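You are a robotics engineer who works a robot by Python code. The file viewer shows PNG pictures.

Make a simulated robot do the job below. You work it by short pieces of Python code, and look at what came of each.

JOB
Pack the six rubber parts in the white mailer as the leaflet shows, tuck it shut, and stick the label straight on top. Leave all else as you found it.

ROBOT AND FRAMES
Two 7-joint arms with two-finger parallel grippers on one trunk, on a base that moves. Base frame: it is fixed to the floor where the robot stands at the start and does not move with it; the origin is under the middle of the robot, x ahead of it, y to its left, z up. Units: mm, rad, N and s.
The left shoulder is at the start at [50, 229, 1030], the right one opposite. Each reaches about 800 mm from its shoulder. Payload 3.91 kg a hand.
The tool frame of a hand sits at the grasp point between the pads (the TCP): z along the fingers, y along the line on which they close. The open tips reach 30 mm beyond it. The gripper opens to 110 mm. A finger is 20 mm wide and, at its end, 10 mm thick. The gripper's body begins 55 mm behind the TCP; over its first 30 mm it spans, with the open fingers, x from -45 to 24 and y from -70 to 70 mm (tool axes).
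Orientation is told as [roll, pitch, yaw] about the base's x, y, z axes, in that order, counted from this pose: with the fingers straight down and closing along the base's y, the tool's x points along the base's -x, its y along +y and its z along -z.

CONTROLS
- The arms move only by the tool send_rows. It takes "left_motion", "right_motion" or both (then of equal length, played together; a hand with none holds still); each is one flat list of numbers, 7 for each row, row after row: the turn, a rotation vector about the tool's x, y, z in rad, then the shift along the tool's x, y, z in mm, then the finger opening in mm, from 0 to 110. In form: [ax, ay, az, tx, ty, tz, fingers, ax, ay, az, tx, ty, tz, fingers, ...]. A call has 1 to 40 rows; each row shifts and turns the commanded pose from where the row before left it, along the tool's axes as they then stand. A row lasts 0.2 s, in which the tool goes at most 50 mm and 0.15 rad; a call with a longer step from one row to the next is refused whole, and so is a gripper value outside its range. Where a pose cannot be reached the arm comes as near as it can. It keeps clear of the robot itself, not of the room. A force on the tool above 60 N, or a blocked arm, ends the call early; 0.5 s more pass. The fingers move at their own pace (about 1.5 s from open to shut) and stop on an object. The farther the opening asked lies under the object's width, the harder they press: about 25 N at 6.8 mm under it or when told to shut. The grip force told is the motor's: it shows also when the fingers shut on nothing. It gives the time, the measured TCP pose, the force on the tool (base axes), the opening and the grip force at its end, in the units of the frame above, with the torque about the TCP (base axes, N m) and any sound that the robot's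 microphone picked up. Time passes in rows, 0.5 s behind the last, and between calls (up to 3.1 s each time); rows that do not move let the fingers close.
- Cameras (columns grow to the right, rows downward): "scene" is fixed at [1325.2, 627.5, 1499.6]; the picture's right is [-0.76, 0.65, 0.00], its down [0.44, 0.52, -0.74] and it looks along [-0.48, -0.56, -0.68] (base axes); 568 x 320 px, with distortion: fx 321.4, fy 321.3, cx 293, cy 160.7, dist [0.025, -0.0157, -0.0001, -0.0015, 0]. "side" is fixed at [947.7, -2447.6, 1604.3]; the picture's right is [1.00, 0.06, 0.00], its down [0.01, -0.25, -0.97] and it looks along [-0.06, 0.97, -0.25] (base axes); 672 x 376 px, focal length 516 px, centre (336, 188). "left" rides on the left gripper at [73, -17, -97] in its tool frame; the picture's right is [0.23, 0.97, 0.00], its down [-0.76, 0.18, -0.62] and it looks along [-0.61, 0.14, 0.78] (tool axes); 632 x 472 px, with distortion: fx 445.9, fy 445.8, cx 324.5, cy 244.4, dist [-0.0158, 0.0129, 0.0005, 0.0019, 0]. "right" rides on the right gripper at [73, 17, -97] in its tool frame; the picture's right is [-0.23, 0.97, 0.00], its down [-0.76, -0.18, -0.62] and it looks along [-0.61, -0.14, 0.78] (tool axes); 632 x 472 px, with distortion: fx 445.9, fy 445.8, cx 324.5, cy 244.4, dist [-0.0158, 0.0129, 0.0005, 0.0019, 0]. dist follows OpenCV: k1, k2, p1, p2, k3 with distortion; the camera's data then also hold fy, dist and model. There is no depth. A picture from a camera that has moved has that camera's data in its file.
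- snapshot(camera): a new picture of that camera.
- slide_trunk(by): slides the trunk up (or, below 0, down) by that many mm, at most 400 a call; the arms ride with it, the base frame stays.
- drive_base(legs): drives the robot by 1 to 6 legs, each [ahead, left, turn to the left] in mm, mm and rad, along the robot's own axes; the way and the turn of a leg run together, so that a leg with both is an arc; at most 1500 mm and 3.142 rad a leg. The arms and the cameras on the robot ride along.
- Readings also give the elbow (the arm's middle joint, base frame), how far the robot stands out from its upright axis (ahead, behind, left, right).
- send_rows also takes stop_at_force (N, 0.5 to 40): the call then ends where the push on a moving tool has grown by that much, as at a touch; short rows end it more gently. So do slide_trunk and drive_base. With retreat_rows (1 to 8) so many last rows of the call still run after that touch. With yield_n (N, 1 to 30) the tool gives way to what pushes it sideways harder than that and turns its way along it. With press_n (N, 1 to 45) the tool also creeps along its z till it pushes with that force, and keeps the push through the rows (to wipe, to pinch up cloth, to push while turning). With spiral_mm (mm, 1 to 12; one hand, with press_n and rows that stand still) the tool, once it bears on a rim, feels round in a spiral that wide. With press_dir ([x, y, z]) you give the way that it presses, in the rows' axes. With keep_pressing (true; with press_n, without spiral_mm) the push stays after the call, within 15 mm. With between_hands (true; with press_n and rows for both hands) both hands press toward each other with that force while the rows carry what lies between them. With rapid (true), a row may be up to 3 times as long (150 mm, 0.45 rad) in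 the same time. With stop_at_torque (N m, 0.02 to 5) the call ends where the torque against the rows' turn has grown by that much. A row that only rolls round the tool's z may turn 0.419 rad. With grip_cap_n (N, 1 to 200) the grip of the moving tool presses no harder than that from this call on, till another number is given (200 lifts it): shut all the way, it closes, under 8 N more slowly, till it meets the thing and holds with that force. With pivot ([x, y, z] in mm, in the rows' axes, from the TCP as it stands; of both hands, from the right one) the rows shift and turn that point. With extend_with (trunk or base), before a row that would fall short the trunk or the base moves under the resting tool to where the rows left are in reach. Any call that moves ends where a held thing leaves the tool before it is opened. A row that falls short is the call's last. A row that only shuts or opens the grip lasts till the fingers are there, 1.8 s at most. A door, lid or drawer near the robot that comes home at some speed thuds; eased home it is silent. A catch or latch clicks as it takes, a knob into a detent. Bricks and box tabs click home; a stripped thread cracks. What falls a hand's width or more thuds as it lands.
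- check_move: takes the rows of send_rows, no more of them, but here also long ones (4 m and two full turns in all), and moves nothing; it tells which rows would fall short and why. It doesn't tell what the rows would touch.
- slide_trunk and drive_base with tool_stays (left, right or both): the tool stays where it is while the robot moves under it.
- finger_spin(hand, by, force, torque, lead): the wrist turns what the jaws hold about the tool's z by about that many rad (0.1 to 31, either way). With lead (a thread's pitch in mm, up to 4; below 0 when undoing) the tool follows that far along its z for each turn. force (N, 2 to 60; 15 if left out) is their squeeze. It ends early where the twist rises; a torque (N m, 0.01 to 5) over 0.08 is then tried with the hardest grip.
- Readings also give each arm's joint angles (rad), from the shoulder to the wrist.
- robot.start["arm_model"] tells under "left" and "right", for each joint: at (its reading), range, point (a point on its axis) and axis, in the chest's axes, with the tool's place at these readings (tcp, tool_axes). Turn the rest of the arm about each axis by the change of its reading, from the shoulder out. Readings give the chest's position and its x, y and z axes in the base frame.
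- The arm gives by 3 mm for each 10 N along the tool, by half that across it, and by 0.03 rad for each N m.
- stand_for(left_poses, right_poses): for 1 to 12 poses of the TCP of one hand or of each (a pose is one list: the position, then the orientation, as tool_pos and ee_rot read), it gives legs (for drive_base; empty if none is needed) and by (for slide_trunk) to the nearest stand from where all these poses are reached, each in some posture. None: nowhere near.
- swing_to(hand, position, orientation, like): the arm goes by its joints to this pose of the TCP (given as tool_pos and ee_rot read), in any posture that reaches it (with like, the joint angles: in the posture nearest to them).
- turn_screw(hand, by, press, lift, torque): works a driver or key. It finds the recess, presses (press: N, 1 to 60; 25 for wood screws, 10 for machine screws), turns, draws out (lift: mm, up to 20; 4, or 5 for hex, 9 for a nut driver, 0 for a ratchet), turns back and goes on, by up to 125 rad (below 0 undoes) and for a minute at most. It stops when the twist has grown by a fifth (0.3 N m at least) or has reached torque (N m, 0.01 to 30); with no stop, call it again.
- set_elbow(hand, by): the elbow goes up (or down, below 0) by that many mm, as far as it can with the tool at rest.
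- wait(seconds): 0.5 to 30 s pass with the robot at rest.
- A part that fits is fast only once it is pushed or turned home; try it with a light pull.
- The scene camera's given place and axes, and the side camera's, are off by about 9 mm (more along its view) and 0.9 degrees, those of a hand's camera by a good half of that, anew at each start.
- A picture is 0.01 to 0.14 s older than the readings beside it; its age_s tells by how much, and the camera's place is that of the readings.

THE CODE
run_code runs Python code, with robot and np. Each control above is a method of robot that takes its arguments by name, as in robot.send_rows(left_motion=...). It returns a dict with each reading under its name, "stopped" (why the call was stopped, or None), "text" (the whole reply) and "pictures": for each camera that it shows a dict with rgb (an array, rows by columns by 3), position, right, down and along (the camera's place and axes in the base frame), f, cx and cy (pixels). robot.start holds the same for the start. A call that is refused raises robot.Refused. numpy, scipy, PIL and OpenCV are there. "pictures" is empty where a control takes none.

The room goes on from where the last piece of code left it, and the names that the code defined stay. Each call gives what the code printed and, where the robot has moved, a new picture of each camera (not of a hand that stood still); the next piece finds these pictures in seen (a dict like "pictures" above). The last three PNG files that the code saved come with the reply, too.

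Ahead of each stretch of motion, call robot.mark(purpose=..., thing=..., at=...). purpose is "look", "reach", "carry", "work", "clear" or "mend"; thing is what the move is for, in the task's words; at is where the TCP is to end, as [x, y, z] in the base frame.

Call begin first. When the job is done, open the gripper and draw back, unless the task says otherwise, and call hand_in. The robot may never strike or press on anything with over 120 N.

Request:
begin()

```text
The code runs in /workdir/runs/start0.
time_s: 0.0
left_tool_pos: [440.5, 192.3, 979.9]
left_ee_rot: [0.0, 0.0, 0.0]
left_contact_force: [0.7, 0.2, -0.4]
left_wrist_torque: [0.0, -0.02, 0.02]
left_gripper_width: 109.9
left_gripper_force: 0.1
left_joint angles: [1.576, 0.723, -1.124, 1.777, 1.674, -2.011, 1.079]
left_elbow: [295.5, 418.1, 1040.9]
right_tool_pos: [392.5, -135.2, 989.7]
right_ee_rot: [0.0, 0.0, 0.0]
right_contact_force: [0.4, 0.0, 0.4]
right_wrist_torque: [0.01, 0.02, 0.01]
right_gripper_width: 109.9
right_gripper_force: 0.1
right_joint angles: [1.609, 0.618, -1.114, 1.904, -1.37, 2.011, -1.803]
right_elbow: [310.4, -395.3, 1049.8]
trunk travel left (down, up): [-250.0, 253.0]
robot x, y, heading: [0.7, 0.3, -0.002]
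stands out: [486.0, 295.0, 492.0, 462.0]
chest position: [0.1, -0.6, 1030.2]
chest axes: [[1.0, 0.0, 0.0], [0.0, 1.0, 0.0], [0.0, 0.0, 1.0]]
at 0 s; pictures: scene, right, left, side
```

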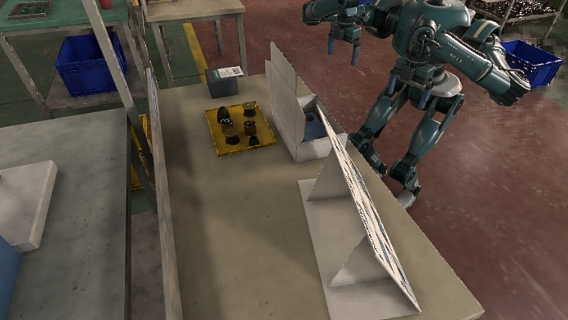

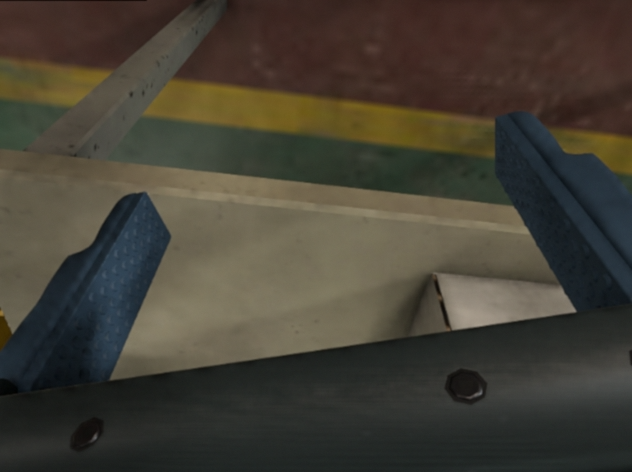

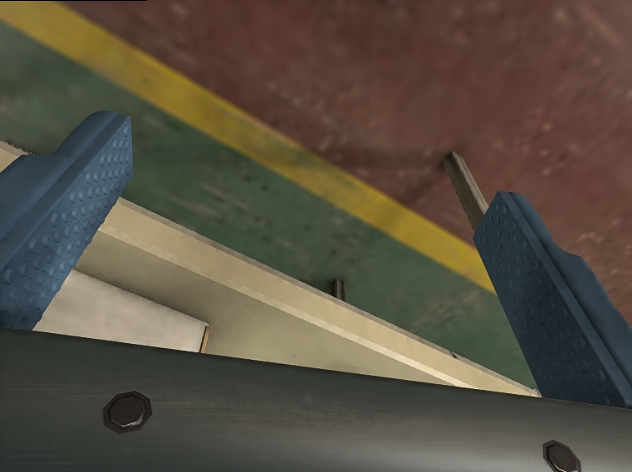

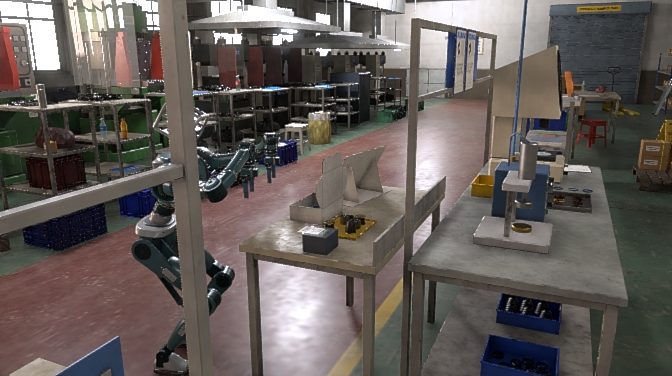

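```python
import numpy as np, cv2
from PIL import Image
print(robot.start.keys())
print(robot.start['text'])
P=robot.start['pictures']
for k,v in P.items():
    print(k,{a:(b if a!='rgb' else b.shape) for a,b in v.items()})
def crop(pic,box,scale,name):
    im=Image.fromarray(pic['rgb']).crop(box)
    im=im.resize((int(im.width*scale),int(im.height*scale)),Image.LANCZOS); im.save(name)
crop(P['scene'],(180,20,440,320),4,'a.png')
crop(P['side'],(220,120,460,300),5,'b.png')
print(robot.start['arm_model'])
```

```text
dict_keys(['stopped', 'text', 'time_s', 'left_tool_pos', 'left_ee_rot', 'left_contact_force', 'left_wrist_torque', 'left_gripper_width', 'left_gripper_force', 'left_joint angles', 'left_elbow', 'right_tool_pos', 'right_ee_rot', 'right_contact_force', 'right_wrist_torque', 'right_gripper_width', 'right_gripper_force', 'right_joint angles', 'right_elbow', 'trunk travel left (down, up)', 'robot x, y, heading', 'stands out', 'chest position', 'chest axes', 'pictures', 'arm_model'])
time_s: 0.0
left_tool_pos: [440.5, 192.3, 979.9]
left_ee_rot: [0.0, 0.0, 0.0]
left_contact_force: [0.7, 0.2, -0.4]
left_wrist_torque: [0.0, -0.02, 0.02]
left_gripper_width: 109.9
left_gripper_force: 0.1
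left_joint angles: [1.576, 0.723, -1.124, 1.777, 1.674, -2.011, 1.079]
left_elbow: [295.5, 418.1, 1040.9]
right_tool_pos: [392.5, -135.2, 989.7]
right_ee_rot: [0.0, 0.0, 0.0]
right_contact_force: [0.4, 0.0, 0.4]
right_wrist_torque: [0.01, 0.02, 0.01]
right_gripper_width: 109.9
right_gripper_force: 0.1
right_joint angles: [1.609, 0.618, -1.114, 1.904, -1.37, 2.011, -1.803]
right_elbow: [310.4, -395.3, 1049.8]
trunk travel left (down, up): [-250.0, 253.0]
robot x, y, heading: [0.7, 0.3, -0.002]
stands out: [486.0, 295.0, 492.0, 462.0]
chest position: [0.1, -0.6, 1030.2]
chest axes: [[1.0, 0.0, 0.0], [0.0, 1.0, 0.0], [0.0, 0.0, 1.0]]
scene {'position': array([1325.2,  627.5, 1499.6]), 'right': array([-0.7611,  0.6486,  0.    ]), 'down': array([ 0.4394,  0.5156, -0.7356]), 'along': array([-0.4771, -0.5599, -0.6774]), 'f': 321.4, 'cx': 293.0, 'cy': 160.7, 'fy': 321.3, 'dist': array([ 0.025 , -0.0157, -0.0001, -0.0015,  0.    ]), 'model': 'radial', 'age_s': 0.126, 'rgb': (320, 568, 3)}
right {'position': array([ 320.9, -117.4, 1087.4]), 'right': array([ 2.278e-01,  9.737e-01, -4.000e-04]), 'down': array([ 0.7608, -0.1777,  0.6243]), 'along': array([ 0.6078, -0.1425, -0.7812]), 'f': 445.9, 'cx': 324.5, 'cy': 244.4, 'fy': 445.8, 'dist': array([-0.0158,  0.0129,  0.0005,  0.0019,  0.    ]), 'model': 'radial', 'age_s': 0.117, 'rgb': (472, 632, 3)}
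left {'position': array([ 367.8,  173.6, 1076.3]), 'right': array([-0.2277,  0.9737,  0.0014]), 'down': array([0.7615, 0.1771, 0.6235]), 'along': array([ 0.6069,  0.1431, -0.7818]), 'f': 445.9, 'cx': 324.5, 'cy': 244.4, 'fy': 445.8, 'dist': array([-0.0158,  0.0129,  0.0005,  0.0019,  0.    ]), 'model': 'radial', 'age_s': 0.116, 'rgb': (472, 632, 3)}
side {'position': array([  947.7, -2447.6,  1604.3]), 'right': array([0.9984, 0.0568, 0.    ]), 'down': array([ 0.0141, -0.2487, -0.9685]), 'along': array([-0.055 ,  0.9669, -0.2491]), 'f': 516.5, 'cx': 336.0, 'cy': 188.0, 'age_s': 0.099, 'rgb': (376, 672, 3)}
{'left': {'at': [1.57621, 0.72239, -1.12399, 1.77744, 1.67412, -2.0101, 1.07914], 'range': [[-1.15192, 2.96706], [-0.40143, 2.56563], [-2.56563, 2.56563], [0.03491, 2.51327], [-2.86234, 2.86234], [-2.00713, 2.00713], [-3.00197, 3.00197]], 'point': [[50.0, 164.6, 0.0], [50.0, 229.0, 0.0], [119.8, 290.5, 0.4], [294.5, 420.4, 10.0], [352.6, 354.0, 52.7], [439.8, 191.2, 139.4], [439.8, 191.2, 84.4]], 'axis': [[0.0, -1.0, 0.0], [-0.0055, 0.0, 1.0], [-0.7503, -0.6611, -0.0041], [0.2906, -0.3242, -0.9003], [-0.4273, 0.7979, -0.4252], [-0.8815, -0.4721, -0.0001], [0.0, 0.0, 1.0]], 'slides': [False, False, False, False, False, False, False], 'tcp': [439.8, 191.2, -50.6], 'tool_axes': [[-1.0, -0.0001, 0.0], [-0.0001, 1.0, 0.0], [0.0, 0.0, -1.0]]}, 'right': {'at': [1.60867, 0.61767, -1.11369, 1.90415, -1.37061, 2.00992, -1.80293], 'range': [[-1.15192, 2.96706], [-0.40143, 2.56563], [-2.56563, 2.56563], [0.03491, 2.51327], [-2.86234, 2.86234], [-2.00713, 2.00713], [-3.00197, 3.00197]], 'point': [[50.0, -164.6, 0.0], [50.0, -229.0, 0.0], [125.8, -282.9, 2.9], [312.6, -393.9, 18.8], [351.3, -315.5, 63.2], [393.8, -135.8, 150.0], [393.8, -135.8, 95.0]], 'axis': [[0.0, -1.0, 0.0], [0.0379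, 0.0, -0.9993], [0.8146, -0.5792, 0.0309], [-0.2895, -0.3598, 0.887], [0.2083, 0.8808, 0.4252], [-0.9732, 0.2302, 0.0], [0.0, 0.0001, -1.0]], 'slides': [False, False, False, False, False, False, False], 'tcp': [393.8, -135.8, -40.0], 'tool_axes': [[-1.0, 0.0, 0.0], [0.0, 1.0, 0.0001], [0.0, 0.0001, -1.0]]}}
at 0 s; pictures: a.png, b.png
```

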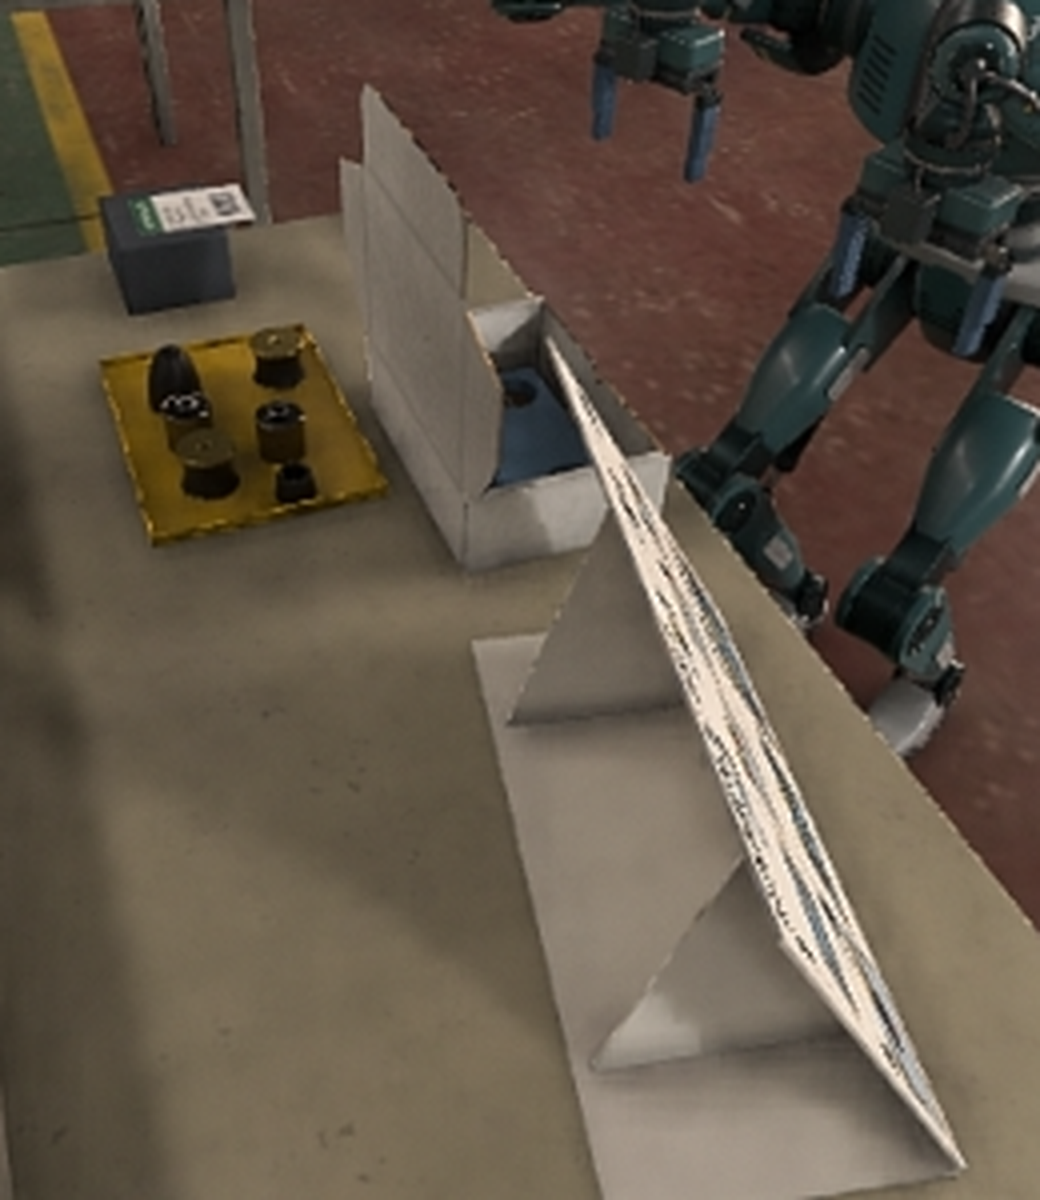

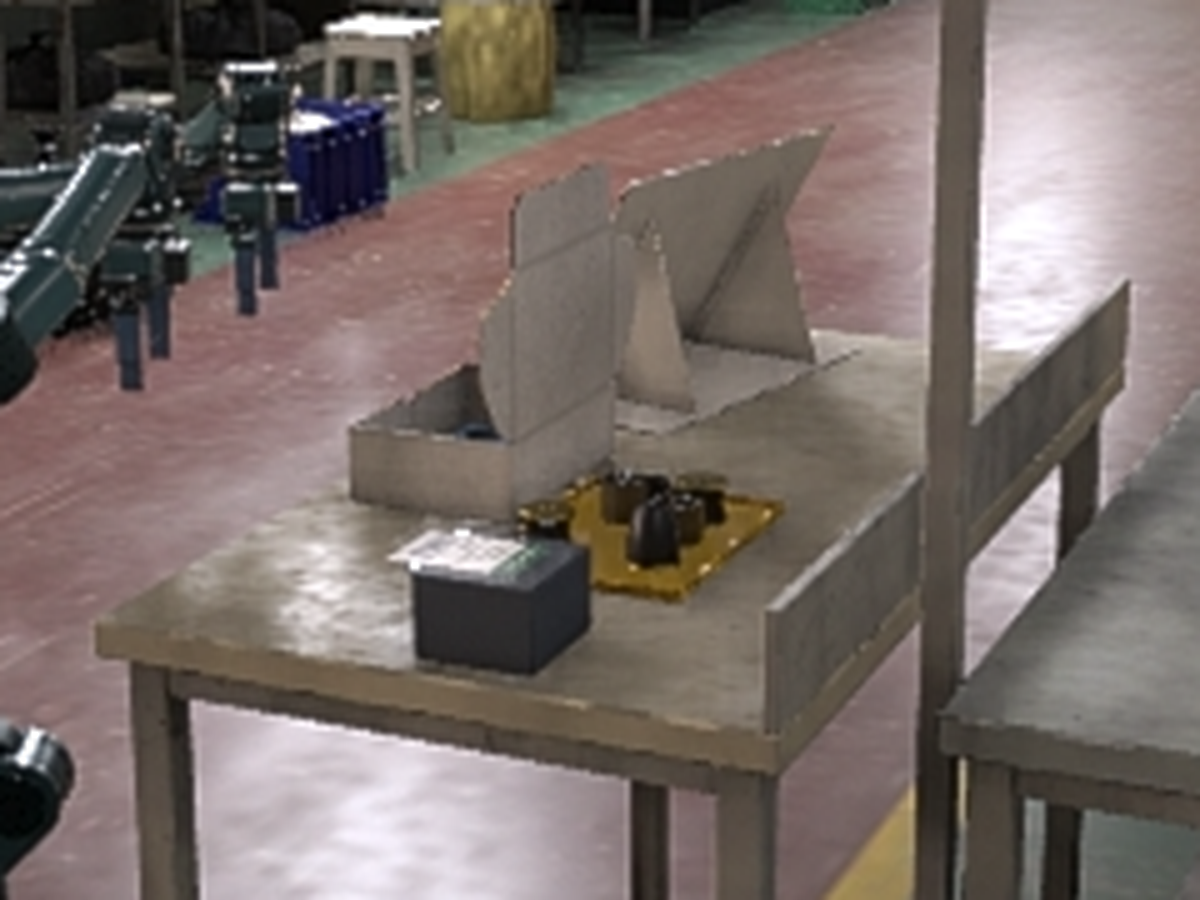

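```python
from scipy.spatial.transform import Rotation as Rot
np.set_printoptions(precision=1,suppress=True,linewidth=160)
def Kof(p): return np.array([[p['f'],0,p['cx']],[0,p.get('fy',p['f']),p['cy']],[0,0,1.]])
def Rof(p):
    R=np.array([p['right'],p['down'],p['along']],float); u,s,vt=np.linalg.svd(R); return u@vt
def ray(p,uv):
    d=np.array(p.get('dist',np.zeros(5)),float)
    n=cv2.undistortPoints(np.array([[uv]],float),Kof(p),d)[0,0]
    v=Rof(p).T@np.array([n[0],n[1],1.]); return np.array(p['position'],float),v/np.linalg.norm(v)
def proj(p,X):
    X=np.atleast_2d(np.array(X,float)); Xc=(X-p['position'])@Rof(p).T
    uv,_=cv2.projectPoints(Xc,np.zeros(3),np.zeros(3),Kof(p),np.array(p.get('dist',np.zeros(5)),float)); return uv[:,0]
def onz(p,uv,z):
    o,v=ray(p,uv); return o+v*(z-o[2])/v[2]
def tri(*obs):
    A=np.zeros((3,3));b=np.zeros(3);rs=[]
    for p,uv in obs:
        o,v=ray(p,uv);M=np.eye(3)-np.outer(v,v);A+=M;b+=M@o;rs.append((o,M))
    X=np.linalg.solve(A,b); return X,[round(float(np.linalg.norm(M@(X-o))),1) for o,M in rs]
sc=lambda x,y:(180+x/4-0.5,20+y/4-0.5)
sd=lambda x,y:(220+x/5-0.5,120+y/5-0.5)
S,D=P['scene'],P['side']
pts={'box front right top':((541,298),(352,428)),
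'box front left top':((668,455),(474,366)),
'lid top right':((368,88),(518,195)),
'lid top left':((462,205),(604,165)),
'lid fold right':((364,165),(514,268)),
'lid fold left':((466,298),(612,228)),
'box back left bottom':((467,566),(612,470)),
'tray far left':((152,543),(783,505)),
'tray far right':((101,361),(683,598)),
'tray near left':((386,490),(590,482)),
'block far right top':((101,197),(533,588)),
'block far left top':((108,250),(590,548)),
'block far left bot':((128,312),(590,628)),
'label near right':((240,184),(390,558)),
'label near left':((256,220),(432,532)),
'cone top':((170,348),(652,497)),
'leaflet top right':((548,340),(625,190)),
'leaflet top left':((782,942),(832,127)),
'table near right':((437,205),(97,625)),
}
for k,(a,b) in pts.items(): print(k,*tri((S,sc(*a)),(D,sd(*b))))
```

```text
box front right top [600.7 -91.4 901.1] [11.6, 11.6]
box front left top [692.6 143.6 904.2] [7.9, 7.9]
lid top right [ 764.7 -113.5 1131.3] [14.6, 14.6]
lid top left [ 833.4   68.1 1129.7] [11.0, 11.0]
lid fold right [ 762.1 -126.3 1066.2] [14.2, 14.2]
lid fold left [ 839.4   77.1 1067. ] [7.9, 7.9]
box back left bottom [836.6  72.5 819.7] [2.4, 2.4]
tray far left [1012.3  -91.6  837.4] [7.3, 7.3]
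tray far right [ 919.  -344.9  834.5] [4.5, 4.5]
tray near left [827.  -31.  834.5] [11.1, 11.1]
block far right top [ 806.6 -515.   899.2] [9.7, 9.7]
block far left top [ 850.  -418.5  898.9] [13.2, 13.2]
block far left bot [ 847.  -415.1  829.1] [9.8, 9.8]
label near right [ 683.6 -452.3  898.9] [9.9, 9.9]
label near left [ 711.1 -381.3  897.4] [11.0, 11.0]
cone top [ 892.7 -245.4  890.8] [9.1, 9.1]
leaflet top right [ 850.4  166.8 1086.2] [10.6, 10.6]
leaflet top left [1073.7  517.9 1098.4] [6.7, 6.7]
table near right [ 436.9 -425.8  815.8] [21.1, 21.1]
at 0 s; pictures: none, as the robot has not moved
```

```python
st=robot.start
for nm,p in (('scene',S),('side',D)):
    im=Image.fromarray(p['rgb']).resize((p['rgb'].shape[1]*6,p['rgb'].shape[0]*6),Image.LANCZOS); a=np.array(im)
    for h in('left','right'):
        t=np.array(st[h+'_tool_pos'])
        for s in(-1,1):
            for dx in(-10,10):
                uv=proj(p,t+[dx,s*60,-30])[0]; cv2.circle(a,tuple(((uv+.5)*6).astype(int)),3,(255,0,0),-1)
    box=(290*6,0,500*6,140*6) if nm=='scene' else (120*6,110*6,300*6,376*6)
    Image.fromarray(a).crop(box).save(nm+'.png')
z=825
for k,uv in {'edge a':(290,72),'edge b':(484,311),'edge c':(410,213),'back a':(150,85),'back b':(182,318)}.items(): print(k,onz(S,uv,z))
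th=-0.37
def T(X): 
    c,s=np.cos(th),np.sin(th); X=np.array(X); return np.array([c*X[0]+s*X[1],-s*X[0]+c*X[1],X[2]])
for k,(a,b) in pts.items(): print(k,T(tri((S,sc(*a)),(D,sd(*b)))[0]))
for k,uv in {'edge a':(290,72),'edge b':(484,311),'edge c':(410,213),'leaf bot left':sc(962,1166),'leafbase far right':sc(473,642)}.items(): print(k,T(onz(S,uv,z)))
```

```text
edge a [ 485.1 -378.5  825. ]
edge b [846.8 669.1 825. ]
edge c [747.6 423.9 825. ]
back a [ 999.7 -663.6  825. ]
back b [1323.1  281.1  825. ]
box front right top [593.1 132.  901.1]
box front left top [593.8 384.4 904.2]
lid top right [ 754.   170.7 1131.3]
lid top left [ 752.3  364.9 1129.7]
lid fold right [ 756.2  157.8 1066.2]
lid fold left [ 754.7  375.4 1067. ]
box back left bottom [753.8 370.1 819.7]
tray far left [977.  280.7 837.4]
tray far right [981.5  10.8 834.5]
tray near left [782.2 270.2 834.5]
block far right top [ 938.3 -188.5  899.2]
block far left top [943.8 -82.8 898.9]
block far left bot [939.8 -80.8 829.1]
label near right [ 800.9 -174.4  898.9]
label near left [800.9 -98.3 897.4]
cone top [921.   94.1 890.8]
leaflet top right [ 732.5  463.  1086.2]
leaflet top left [ 813.8  871.1 1098.4]
table near right [ 561.3 -239.   815.8]
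edge a [ 589.2 -177.4  825. ]
edge b [547.5 930.  825. ]
edge c [543.7 665.6 825. ]
leaf bot left [671.2 887.3 825. ]
leafbase far right [781.5 455.4 825. ]
at 0 s; pictures: scene.png, side.png
```

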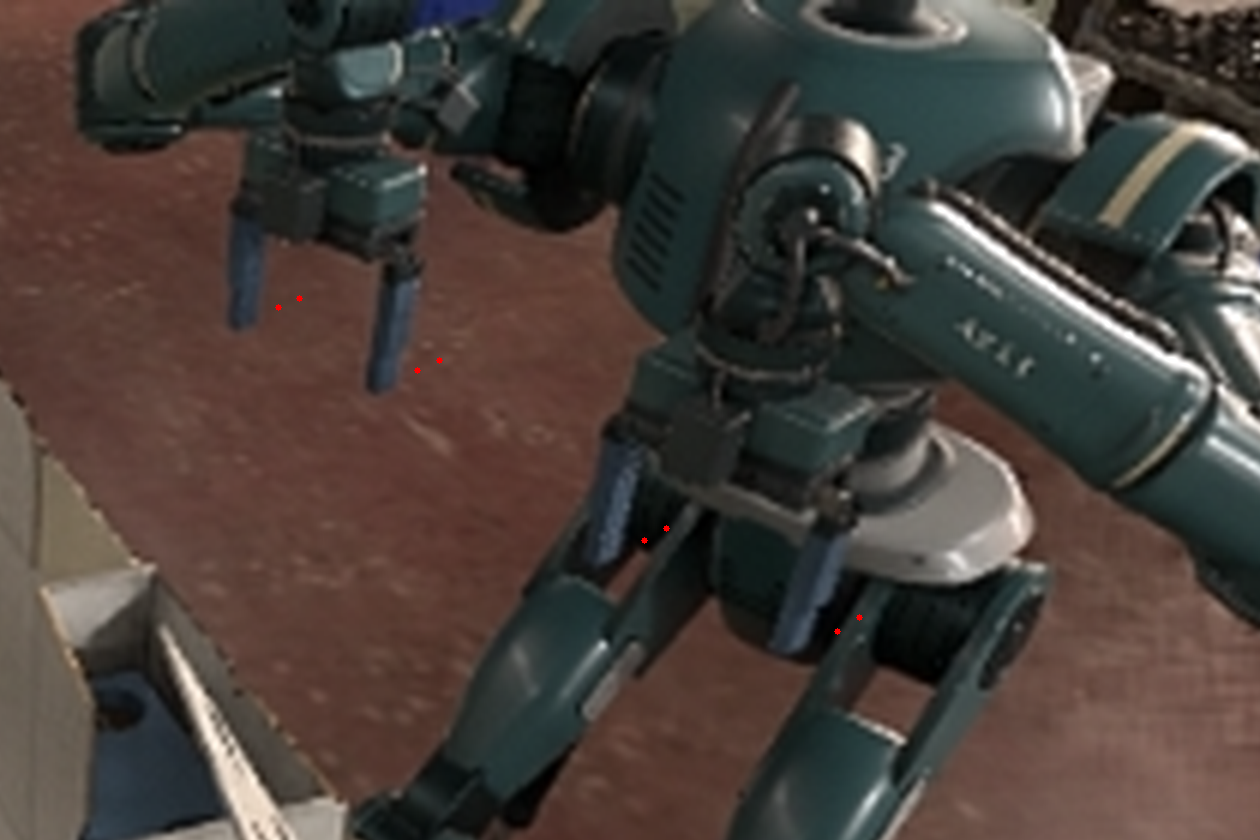

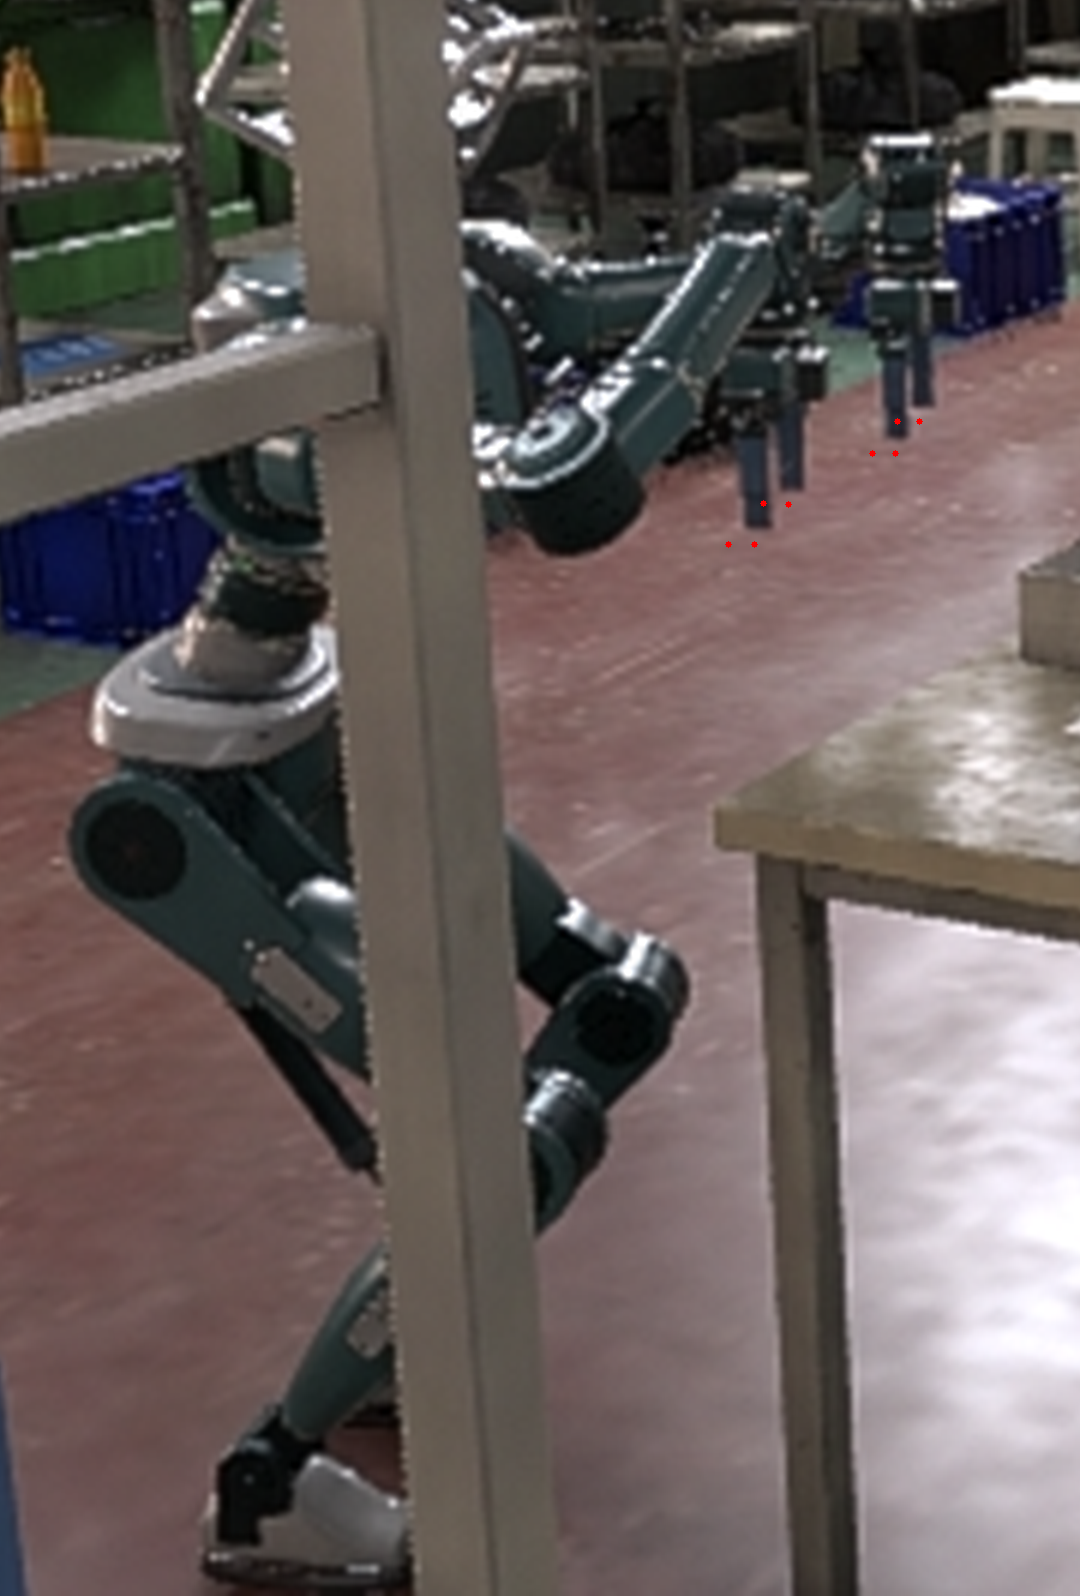

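```python
from scipy.optimize import least_squares
def adj(p,x):
    q=dict(p); R=Rot.from_rotvec(x[:3]).as_matrix()@Rof(p); q['right'],q['down'],q['along']=R; q['position']=np.array(p['position'])+x[3:6]; return q
tips=[np.array(st[h+'_tool_pos'])+[0,s*60,-30] for h in('right','left') for s in(-1,1)]
oS=[(290+x/6-.5,y/6-.5) for x,y in[(243,327),(383,390),(602,562),(790,650)]]
oD=[(120+x/6-.5,110+y/6-.5) for x,y in[(759,527),(792,489),(897,437),(924,405)]]
good=['box front right top','box front left top','lid fold right','lid fold left','tray far left','tray far right','block far right top','label near right','label near left','cone top','leaflet top left']
def res(x):
    s,d=adj(S,x[:6]),adj(D,x[6:12]); r=[]
    r+=list(((proj(s,tips)-oS)/0.5).ravel())+list(((proj(d,tips)-oD)/0.4).ravel())
    for k in good:
        a,b=pts[k]; o1,v1=ray(s,sc(*a));o2,v2=ray(d,sd(*b));n=np.cross(v1,v2);r.append((o1-o2)@n/np.linalg.norm(n)/5)
    r+=list(x[:3]/0.01)+list(x[3:6]/7)+list(x[6:9]/0.01)+list(x[9:12]/7)
    return r
so=least_squares(res,np.zeros(12),x_scale=[.01]*3+[7]*3+[.01]*3+[7]*3,loss='soft_l1'); xS,xD=so.x[:6],so.x[6:]
print(so.x*([1000]*3+[1]*3+[1000]*3+[1]*3)); print(np.array(res(so.x)))
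S2,D2=adj(S,xS),adj(D,xD)
for k,(a,b) in pts.items():
    X,e=tri((S2,sc(*a)),(D2,sd(*b)));print(k,X,T(X),e)
for k,uv in {'edge a':(290,72),'edge b':(484,311),'edge c':(410,213),'leaf bot left':sc(962,1166),'leafbase far right':sc(473,642)}.items(): print(k,onz(S2,uv,830),T(onz(S2,uv,830)))
```

```text
[ -6.1 -19.2   6.4  -0.1   7.4   7.2   5.4   3.3  -2.6  -5.2   1.2  -0.7]
[ 0.9 -0.2 -0.2 -0.1  0.3 -0.6 -0.1  0.2 -0.3  0.7  0.1 -0.4  1.1  0.2  0.   0.1 -0.4 -1.6  1.4 -0.8  0.1 -1.8 -0.2 -0.7 -0.1  0.1  0.5 -0.6 -1.9  0.6 -0.
  1.1  1.   0.5  0.3 -0.3 -0.7  0.2 -0.1]
box front right top [577.7 -87.9 895.4] [570.4 127.  895.4] [1.1, 1.1]
box front left top [669.6 147.8 896.1] [570.8 380.  896.1] [3.9, 3.9]
lid top right [ 745.2 -115.7 1126.5] [ 736.6  161.6 1126.5] [3.7, 3.7]
lid top left [ 813.5   65.3 1123. ] [ 734.8  355.1 1123. ] [0.8, 0.8]
lid fold right [ 741.9 -128.1 1060.7] [ 738.   148.8 1060.7] [3.4, 3.4]
lid fold left [ 818.9   75.  1059.3] [ 736.4  366.  1059.3] [2.0, 2.0]
box back left bottom [814.3  73.9 809.1] [732.5 363.3 809.1] [7.2, 7.2]
tray far left [992.1 -95.6 826.1] [959.6 269.6 826.1] [0.2, 0.2]
tray far right [ 898.  -348.4  826.1] [963.2  -0.1 826.1] [4.4, 4.4]
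tray near left [804.9 -31.  824.8] [761.6 262.2 824.8] [1.3, 1.3]
block far right top [ 785.6 -516.9  893.3] [ 919.3 -197.9  893.3] [0.6, 0.6]
block far left top [ 829.1 -421.7  892.1] [925.5 -93.3 892.1] [3.6, 3.6]
block far left bot [ 825.5 -417.4  821.7] [920.5 -90.6 821.7] [0.2, 0.2]
label near right [ 661.8 -451.5  894. ] [ 780.3 -181.6  894. ] [1.7, 1.7]
label near left [ 689.4 -381.2  891.9] [ 780.6 -106.1  891.9] [0.2, 0.2]
cone top [ 871.9 -249.1  882.5] [903.   83.  882.5] [0.1, 0.1]
leaflet top right [ 829.9  165.6 1078. ] [ 713.9  454.5 1078. ] [0.6, 0.6]
leaflet top left [1055.   523.4 1082.3] [ 794.3  869.5 1082.3] [1.1, 1.1]
table near right [ 412.2 -420.3  811.9] [ 536.3 -242.8  811.9] [7.0, 7.0]
edge a [ 450.5 -373.4  830. ] [ 555.  -185.2  830. ]
edge b [827.4 686.6 830. ] [523.1 939.3 830. ]
edge c [724.  438.4 830. ] [516.5 670.6 830. ]
leaf bot left [929.4 599.8 830. ] [649.6 895.3 830. ]
leafbase far right [872.4 153.6 830. ] [757.8 458.7 830. ]
at 0 s; pictures: none, as the robot has not moved
```

```python
last=dict(st)
def upd(r):
    global last
    last=r
    print({k:(np.round(r[k],3).tolist() if not isinstance(r[k],(str,type(None))) else r[k]) for k in r if k not in('text','pictures') and not isinstance(r[k],dict)})
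    return r
robot.mark(purpose='reach',thing='rubber parts (trunk up so the hands clear the open lid)',at=[392,-135,1220])
r=robot.slide_trunk(by=230); last=r; print(r['text'])
```

```text
time_s: 3.2
left_tool_pos: [439.6, 190.6, 1209.1]
left_ee_rot: [0.0, 0.0, 0.0]
left_contact_force: [-0.9, -0.1, 1.0]
left_wrist_torque: [-0.02, 0.0, -0.03]
left_gripper_width: 109.9
left_gripper_force: 0.1
left_joint angles: [1.578, 0.724, -1.127, 1.778, 1.676, -2.007, 1.079]
left_elbow: [294.4, 420.2, 1270.0]
right_tool_pos: [394.1, -135.2, 1218.0]
right_ee_rot: [0.0, 0.0, 0.0]
right_contact_force: [0.3, -0.8, 0.2]
right_wrist_torque: [0.04, 0.0, 0.0]
right_gripper_width: 109.9
right_gripper_force: 0.0
right_joint angles: [1.607, 0.618, -1.115, 1.906, -1.372, 2.009, -1.803]
right_elbow: [315.2, -394.2, 1277.2]
trunk travel left (down, up): [-480.0, 23.0]
robot x, y, heading: [0.7, 0.3, -0.002]
stands out: [486.0, 295.0, 492.0, 462.0]
chest position: [-0.3, -0.6, 1259.7]
chest axes: [[1.0, 0.0, -0.0002], [0.0, 1.0, 0.0], [0.0002, 0.0, 1.0]]
at 3 s; pictures: scene, right, left, side
```

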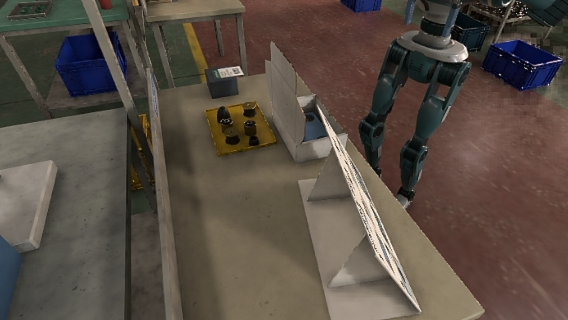

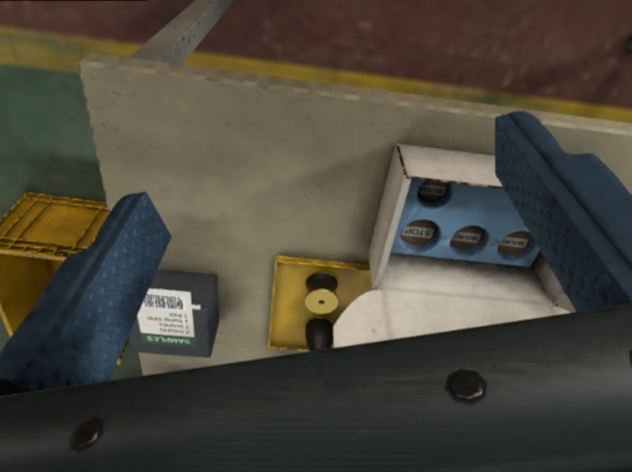

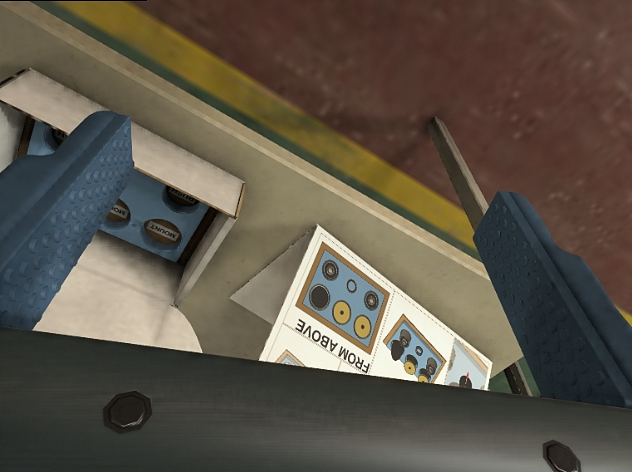

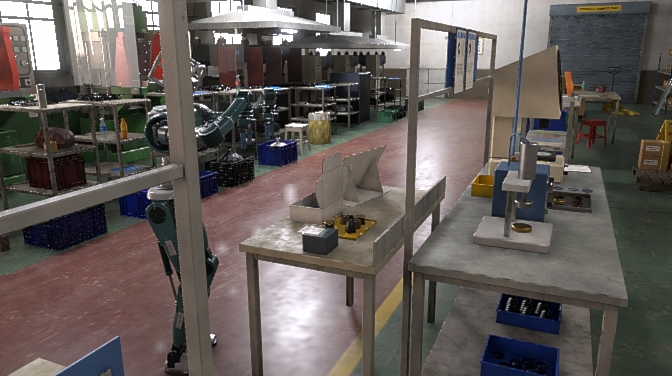

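```python
V1=dict(seen)
def cropr(pic,box,scale,name):
    im=Image.fromarray(pic['rgb']).crop(box)
    im=im.resize((int(im.width*scale),int(im.height*scale)),Image.LANCZOS).rotate(180); im.save(name)
cropr(V1['right'],(120,130,600,370),3,'a.png')
cropr(V1['left'],(220,210,510,400),5,'b.png')
cropr(V1['left'],(0,50,260,360),4,'c.png')
```

```text
at 3 s; pictures: a.png, b.png, c.png
```

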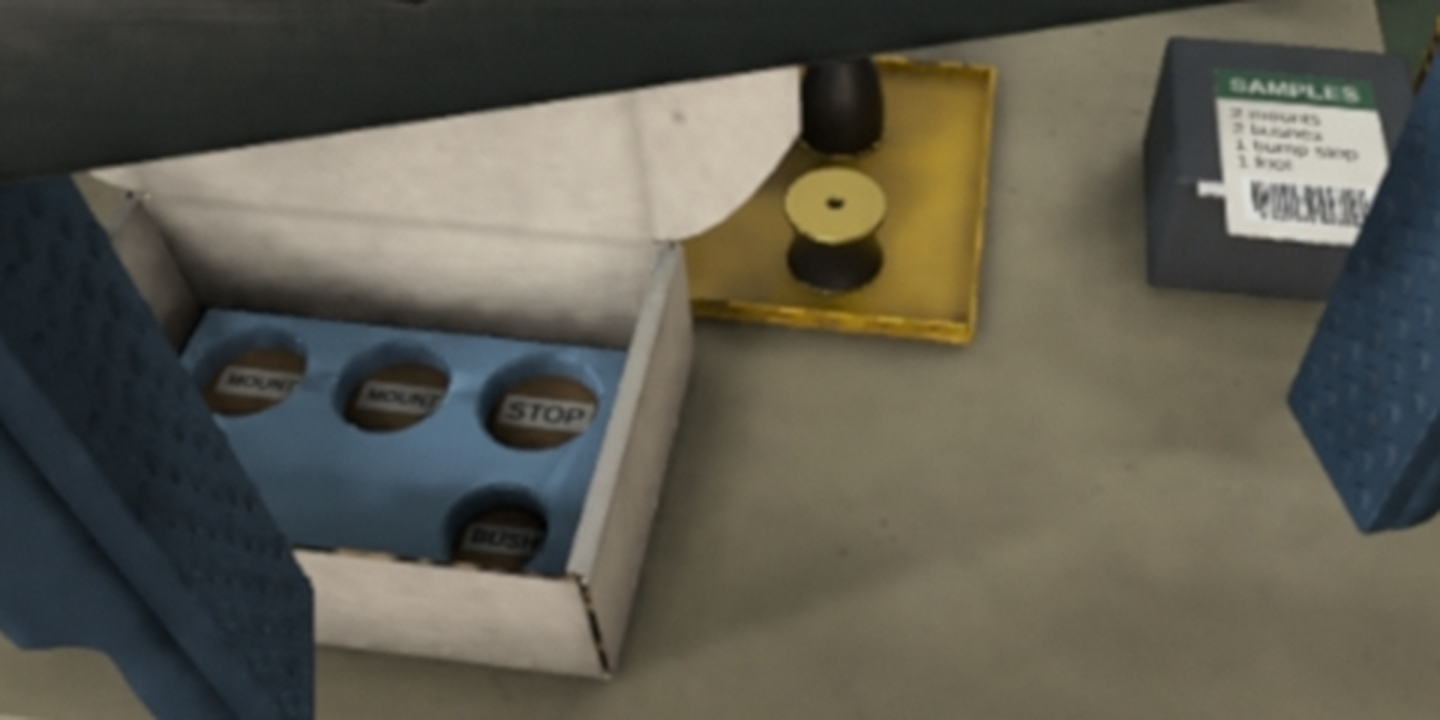

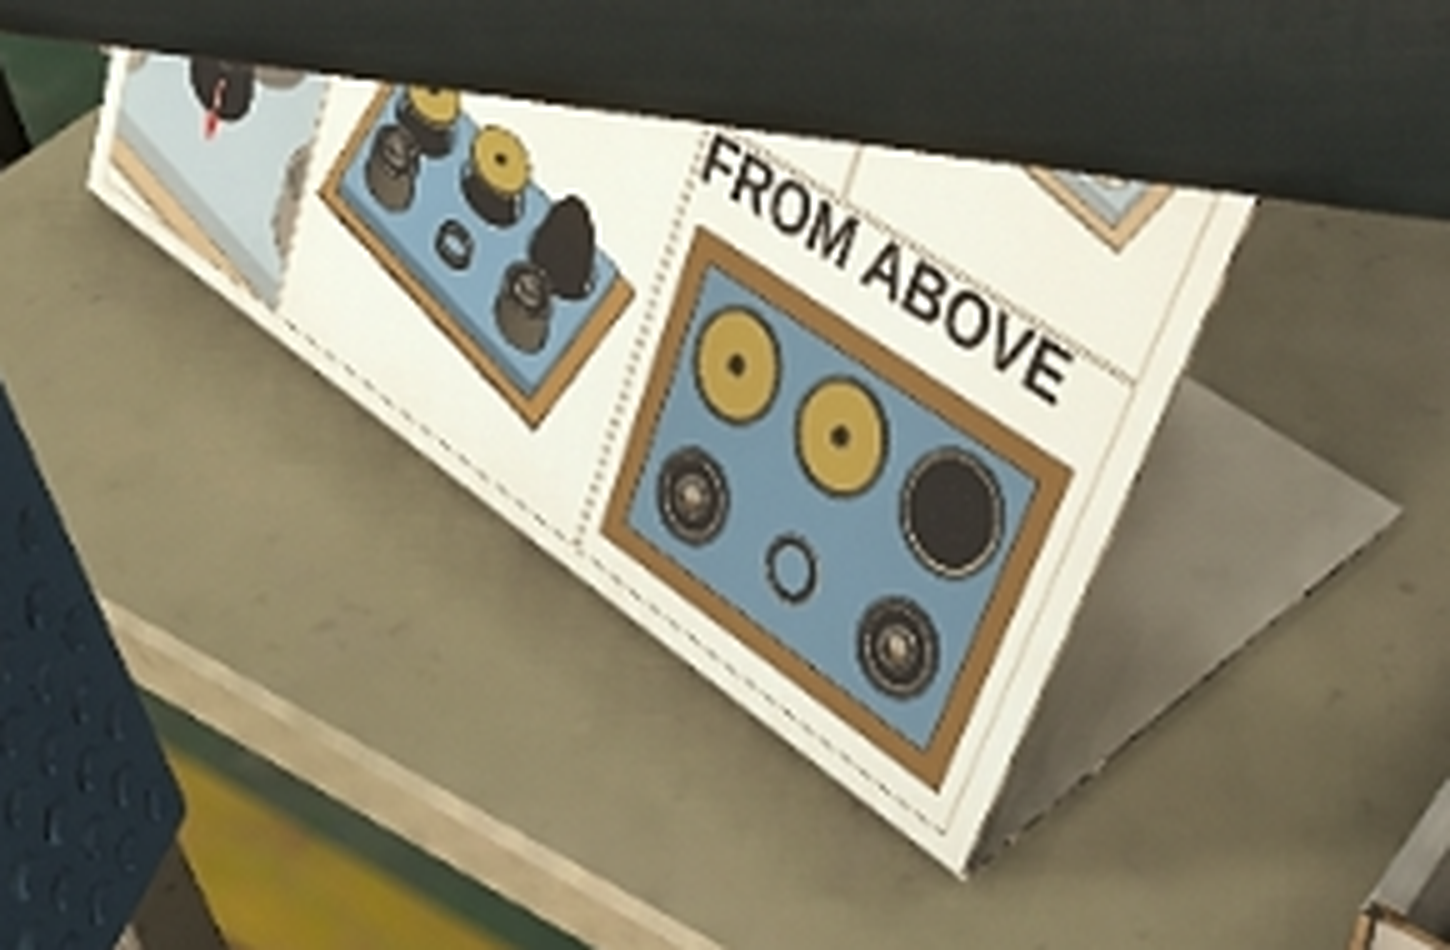

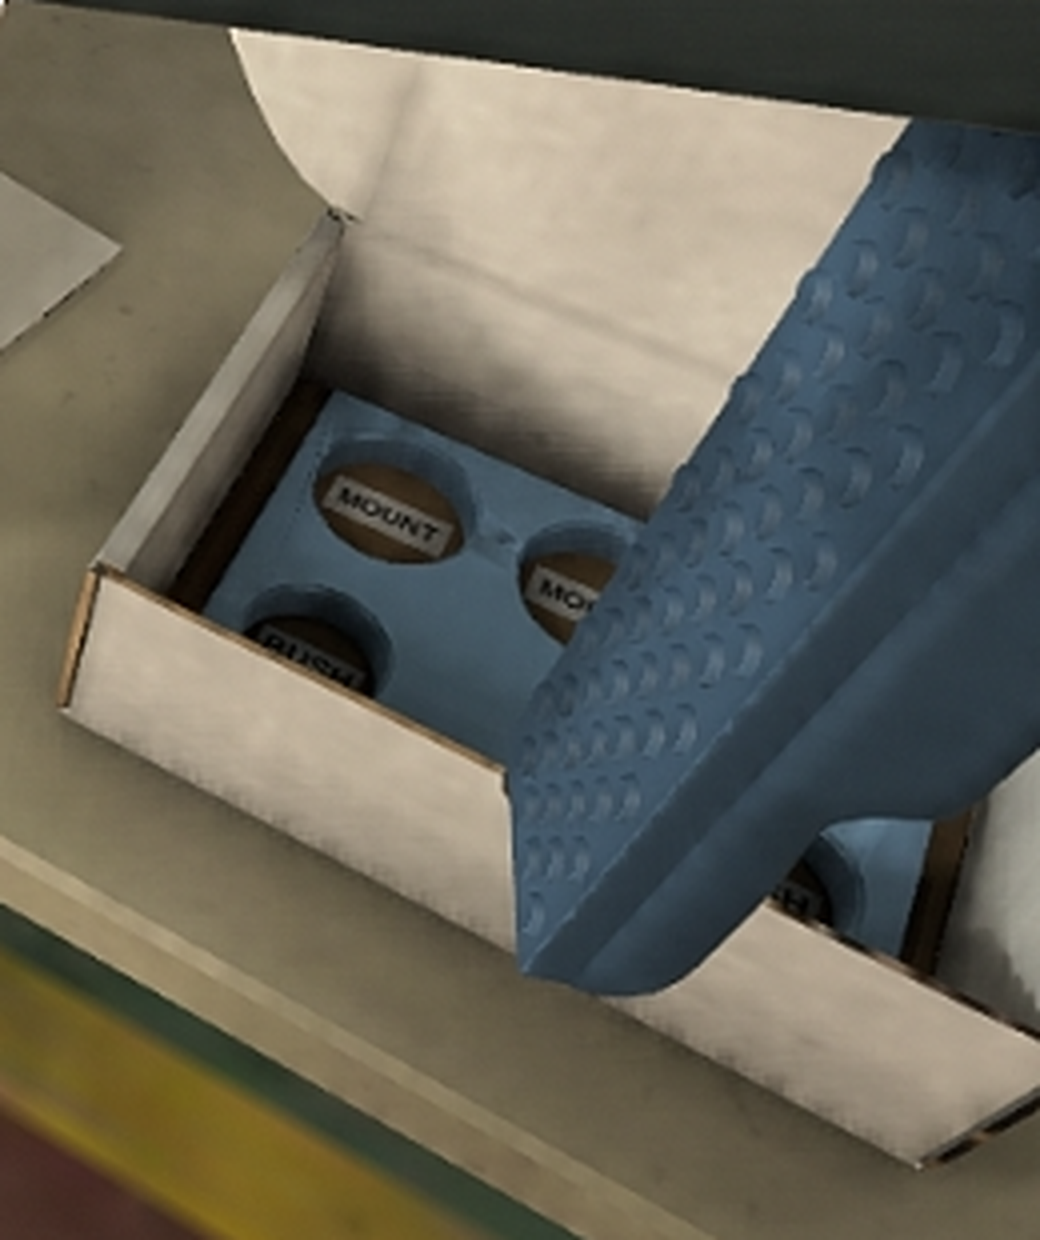

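```python
def Ti(X):
    c,s=np.cos(th),np.sin(th); X=np.array(X,float); return np.array([c*X[0]-s*X[1],s*X[0]+c*X[1],X[2]])
def leg_to(u,v,hd):
    x,y,h=last['robot x, y, heading']; g=Ti([u,v,0]); d=np.array([g[0]-x,g[1]-y]); c,s=np.cos(h),np.sin(h)
    d=np.array([c*d[0]+s*d[1],-s*d[0]+c*d[1]]); a=hd-h
    if abs(a)>1e-4:
        Vm=np.array([[np.sin(a),-(1-np.cos(a))],[1-np.cos(a),np.sin(a)]])/a; d=np.linalg.solve(Vm,d)
    return [float(d[0]),float(d[1]),float(a)]
lg=leg_to(125,385,th); print(lg)
robot.mark(purpose='reach',thing='rubber parts (drive to the table, past the leaflet)',at=Ti([125+394,385-135,1218]).tolist())
r=robot.drive_base(legs=[lg]); last=r; print(r['text']); print(T(list(r['robot x, y, heading'][:2])+[0]))
```

```text
[193.79010877132671, 357.2186286684777, -0.368]
time_s: 7.0
left_tool_pos: [730.9, 335.2, 1209.5]
left_ee_rot: [0.0, 0.001, -0.363]
left_contact_force: [0.9, 0.4, -0.5]
left_wrist_torque: [0.0, -0.04, 0.0]
left_gripper_width: 109.9
left_gripper_force: 0.2
left_joint angles: [1.58, 0.723, -1.127, 1.777, 1.676, -2.009, 1.079]
left_elbow: [677.3, 602.5, 1270.4]
right_tool_pos: [572.0, 47.3, 1220.1]
right_ee_rot: [-0.001, 0.001, -0.361]
right_contact_force: [-0.4, 0.7, 0.7]
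right_wrist_torque: [0.0, 0.0, 0.0]
right_gripper_width: 109.9
right_gripper_force: 0.0
right_joint angles: [1.609, 0.618, -1.115, 1.904, -1.37, 2.009, -1.803]
right_elbow: [406.5, -165.2, 1277.0]
trunk travel left (down, up): [-480.0, 23.0]
robot x, y, heading: [249.8, 313.5, -0.361]
stands out: [486.0, 295.0, 491.0, 462.0]
chest position: [250.3, 313.4, 1260.3]
chest axes: [[0.9356, -0.3531, 0.0002], [0.3531, 0.9356, 0.0004], [-0.0003, -0.0003, 1.0]]
[119.5 382.6   0. ]
at 7 s; pictures: scene, right, left, side
```

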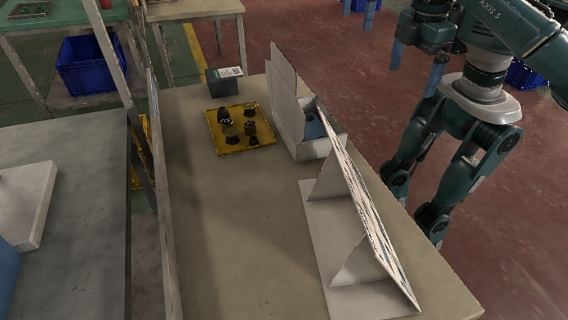

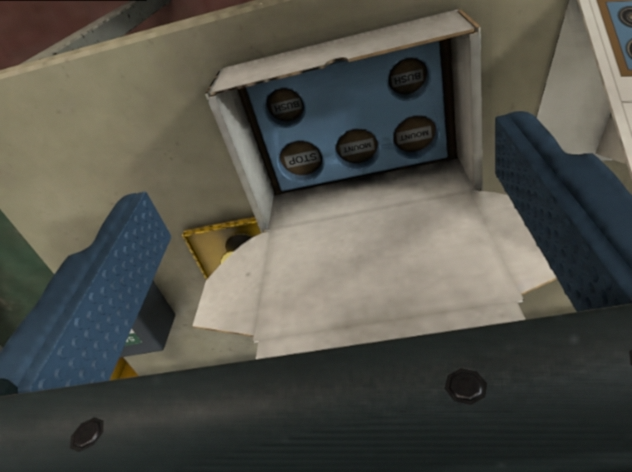

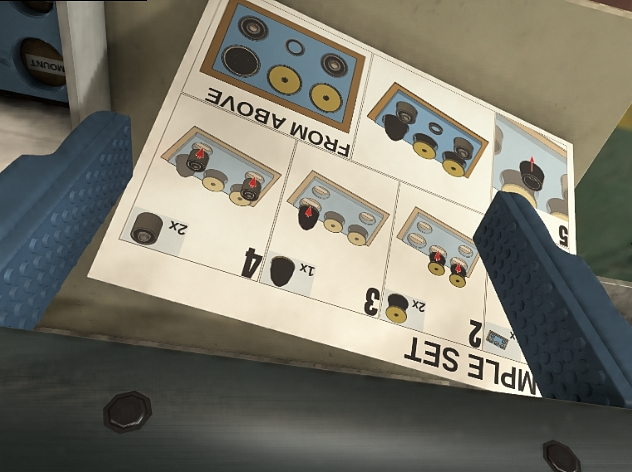

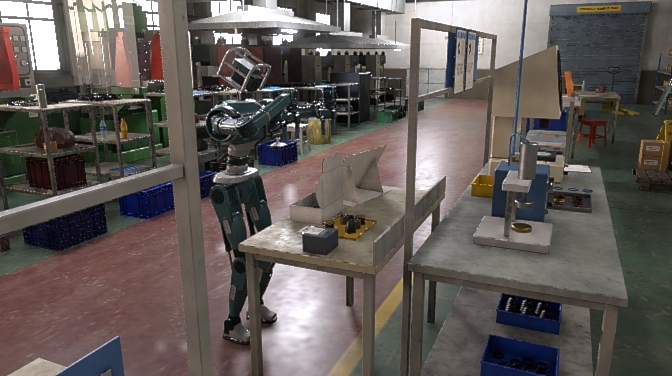

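```python
V2=dict(seen)
L=V2['left']
cropr(L,(70,0,600,410),2.6,'a.png')
cropr(V2['right'],(170,0,580,370),3.2,'b.png')
# rectify leaflet
tr_=tri((L,(88,277)),(S2,sc(548,340)),(D2,sd(625,190))); print(tr_)
bl=tri((L,(574,143)),(V1['left'],(492,362))); print(bl, T(bl[0]))
br=onz(V1['left'],(317,225),822); print(br,T(br))
A=tr_[0]; ex=(br-bl[0]); ey=(br-A); print(np.linalg.norm(ex),np.linalg.norm(ey))
W,H=1500,1050
gx,gy=np.meshgrid(np.linspace(-1.05,0.05,W),np.linspace(-0.05,1.05,H))
X=A+gx[...,None]*ex+gy[...,None]*ey
uv=proj(L,X.reshape(-1,3)).reshape(H,W,2).astype(np.float32)
Image.fromarray(cv2.remap(L['rgb'],uv[...,0],uv[...,1],cv2.INTER_LANCZOS4)).save('c.png')
```

```text
(array([ 833.1,  164.2, 1081.9]), [7.5, 4.2, 4.7])
(array([923.3, 602.5, 829.4]), [1.5, 1.5]) [643.  895.6 829.4]
[712.2 244.6 822. ] [575.5 485.6 822. ]
415.6275419485782 297.6937035011853
at 7 s; pictures: a.png, b.png, c.png
```

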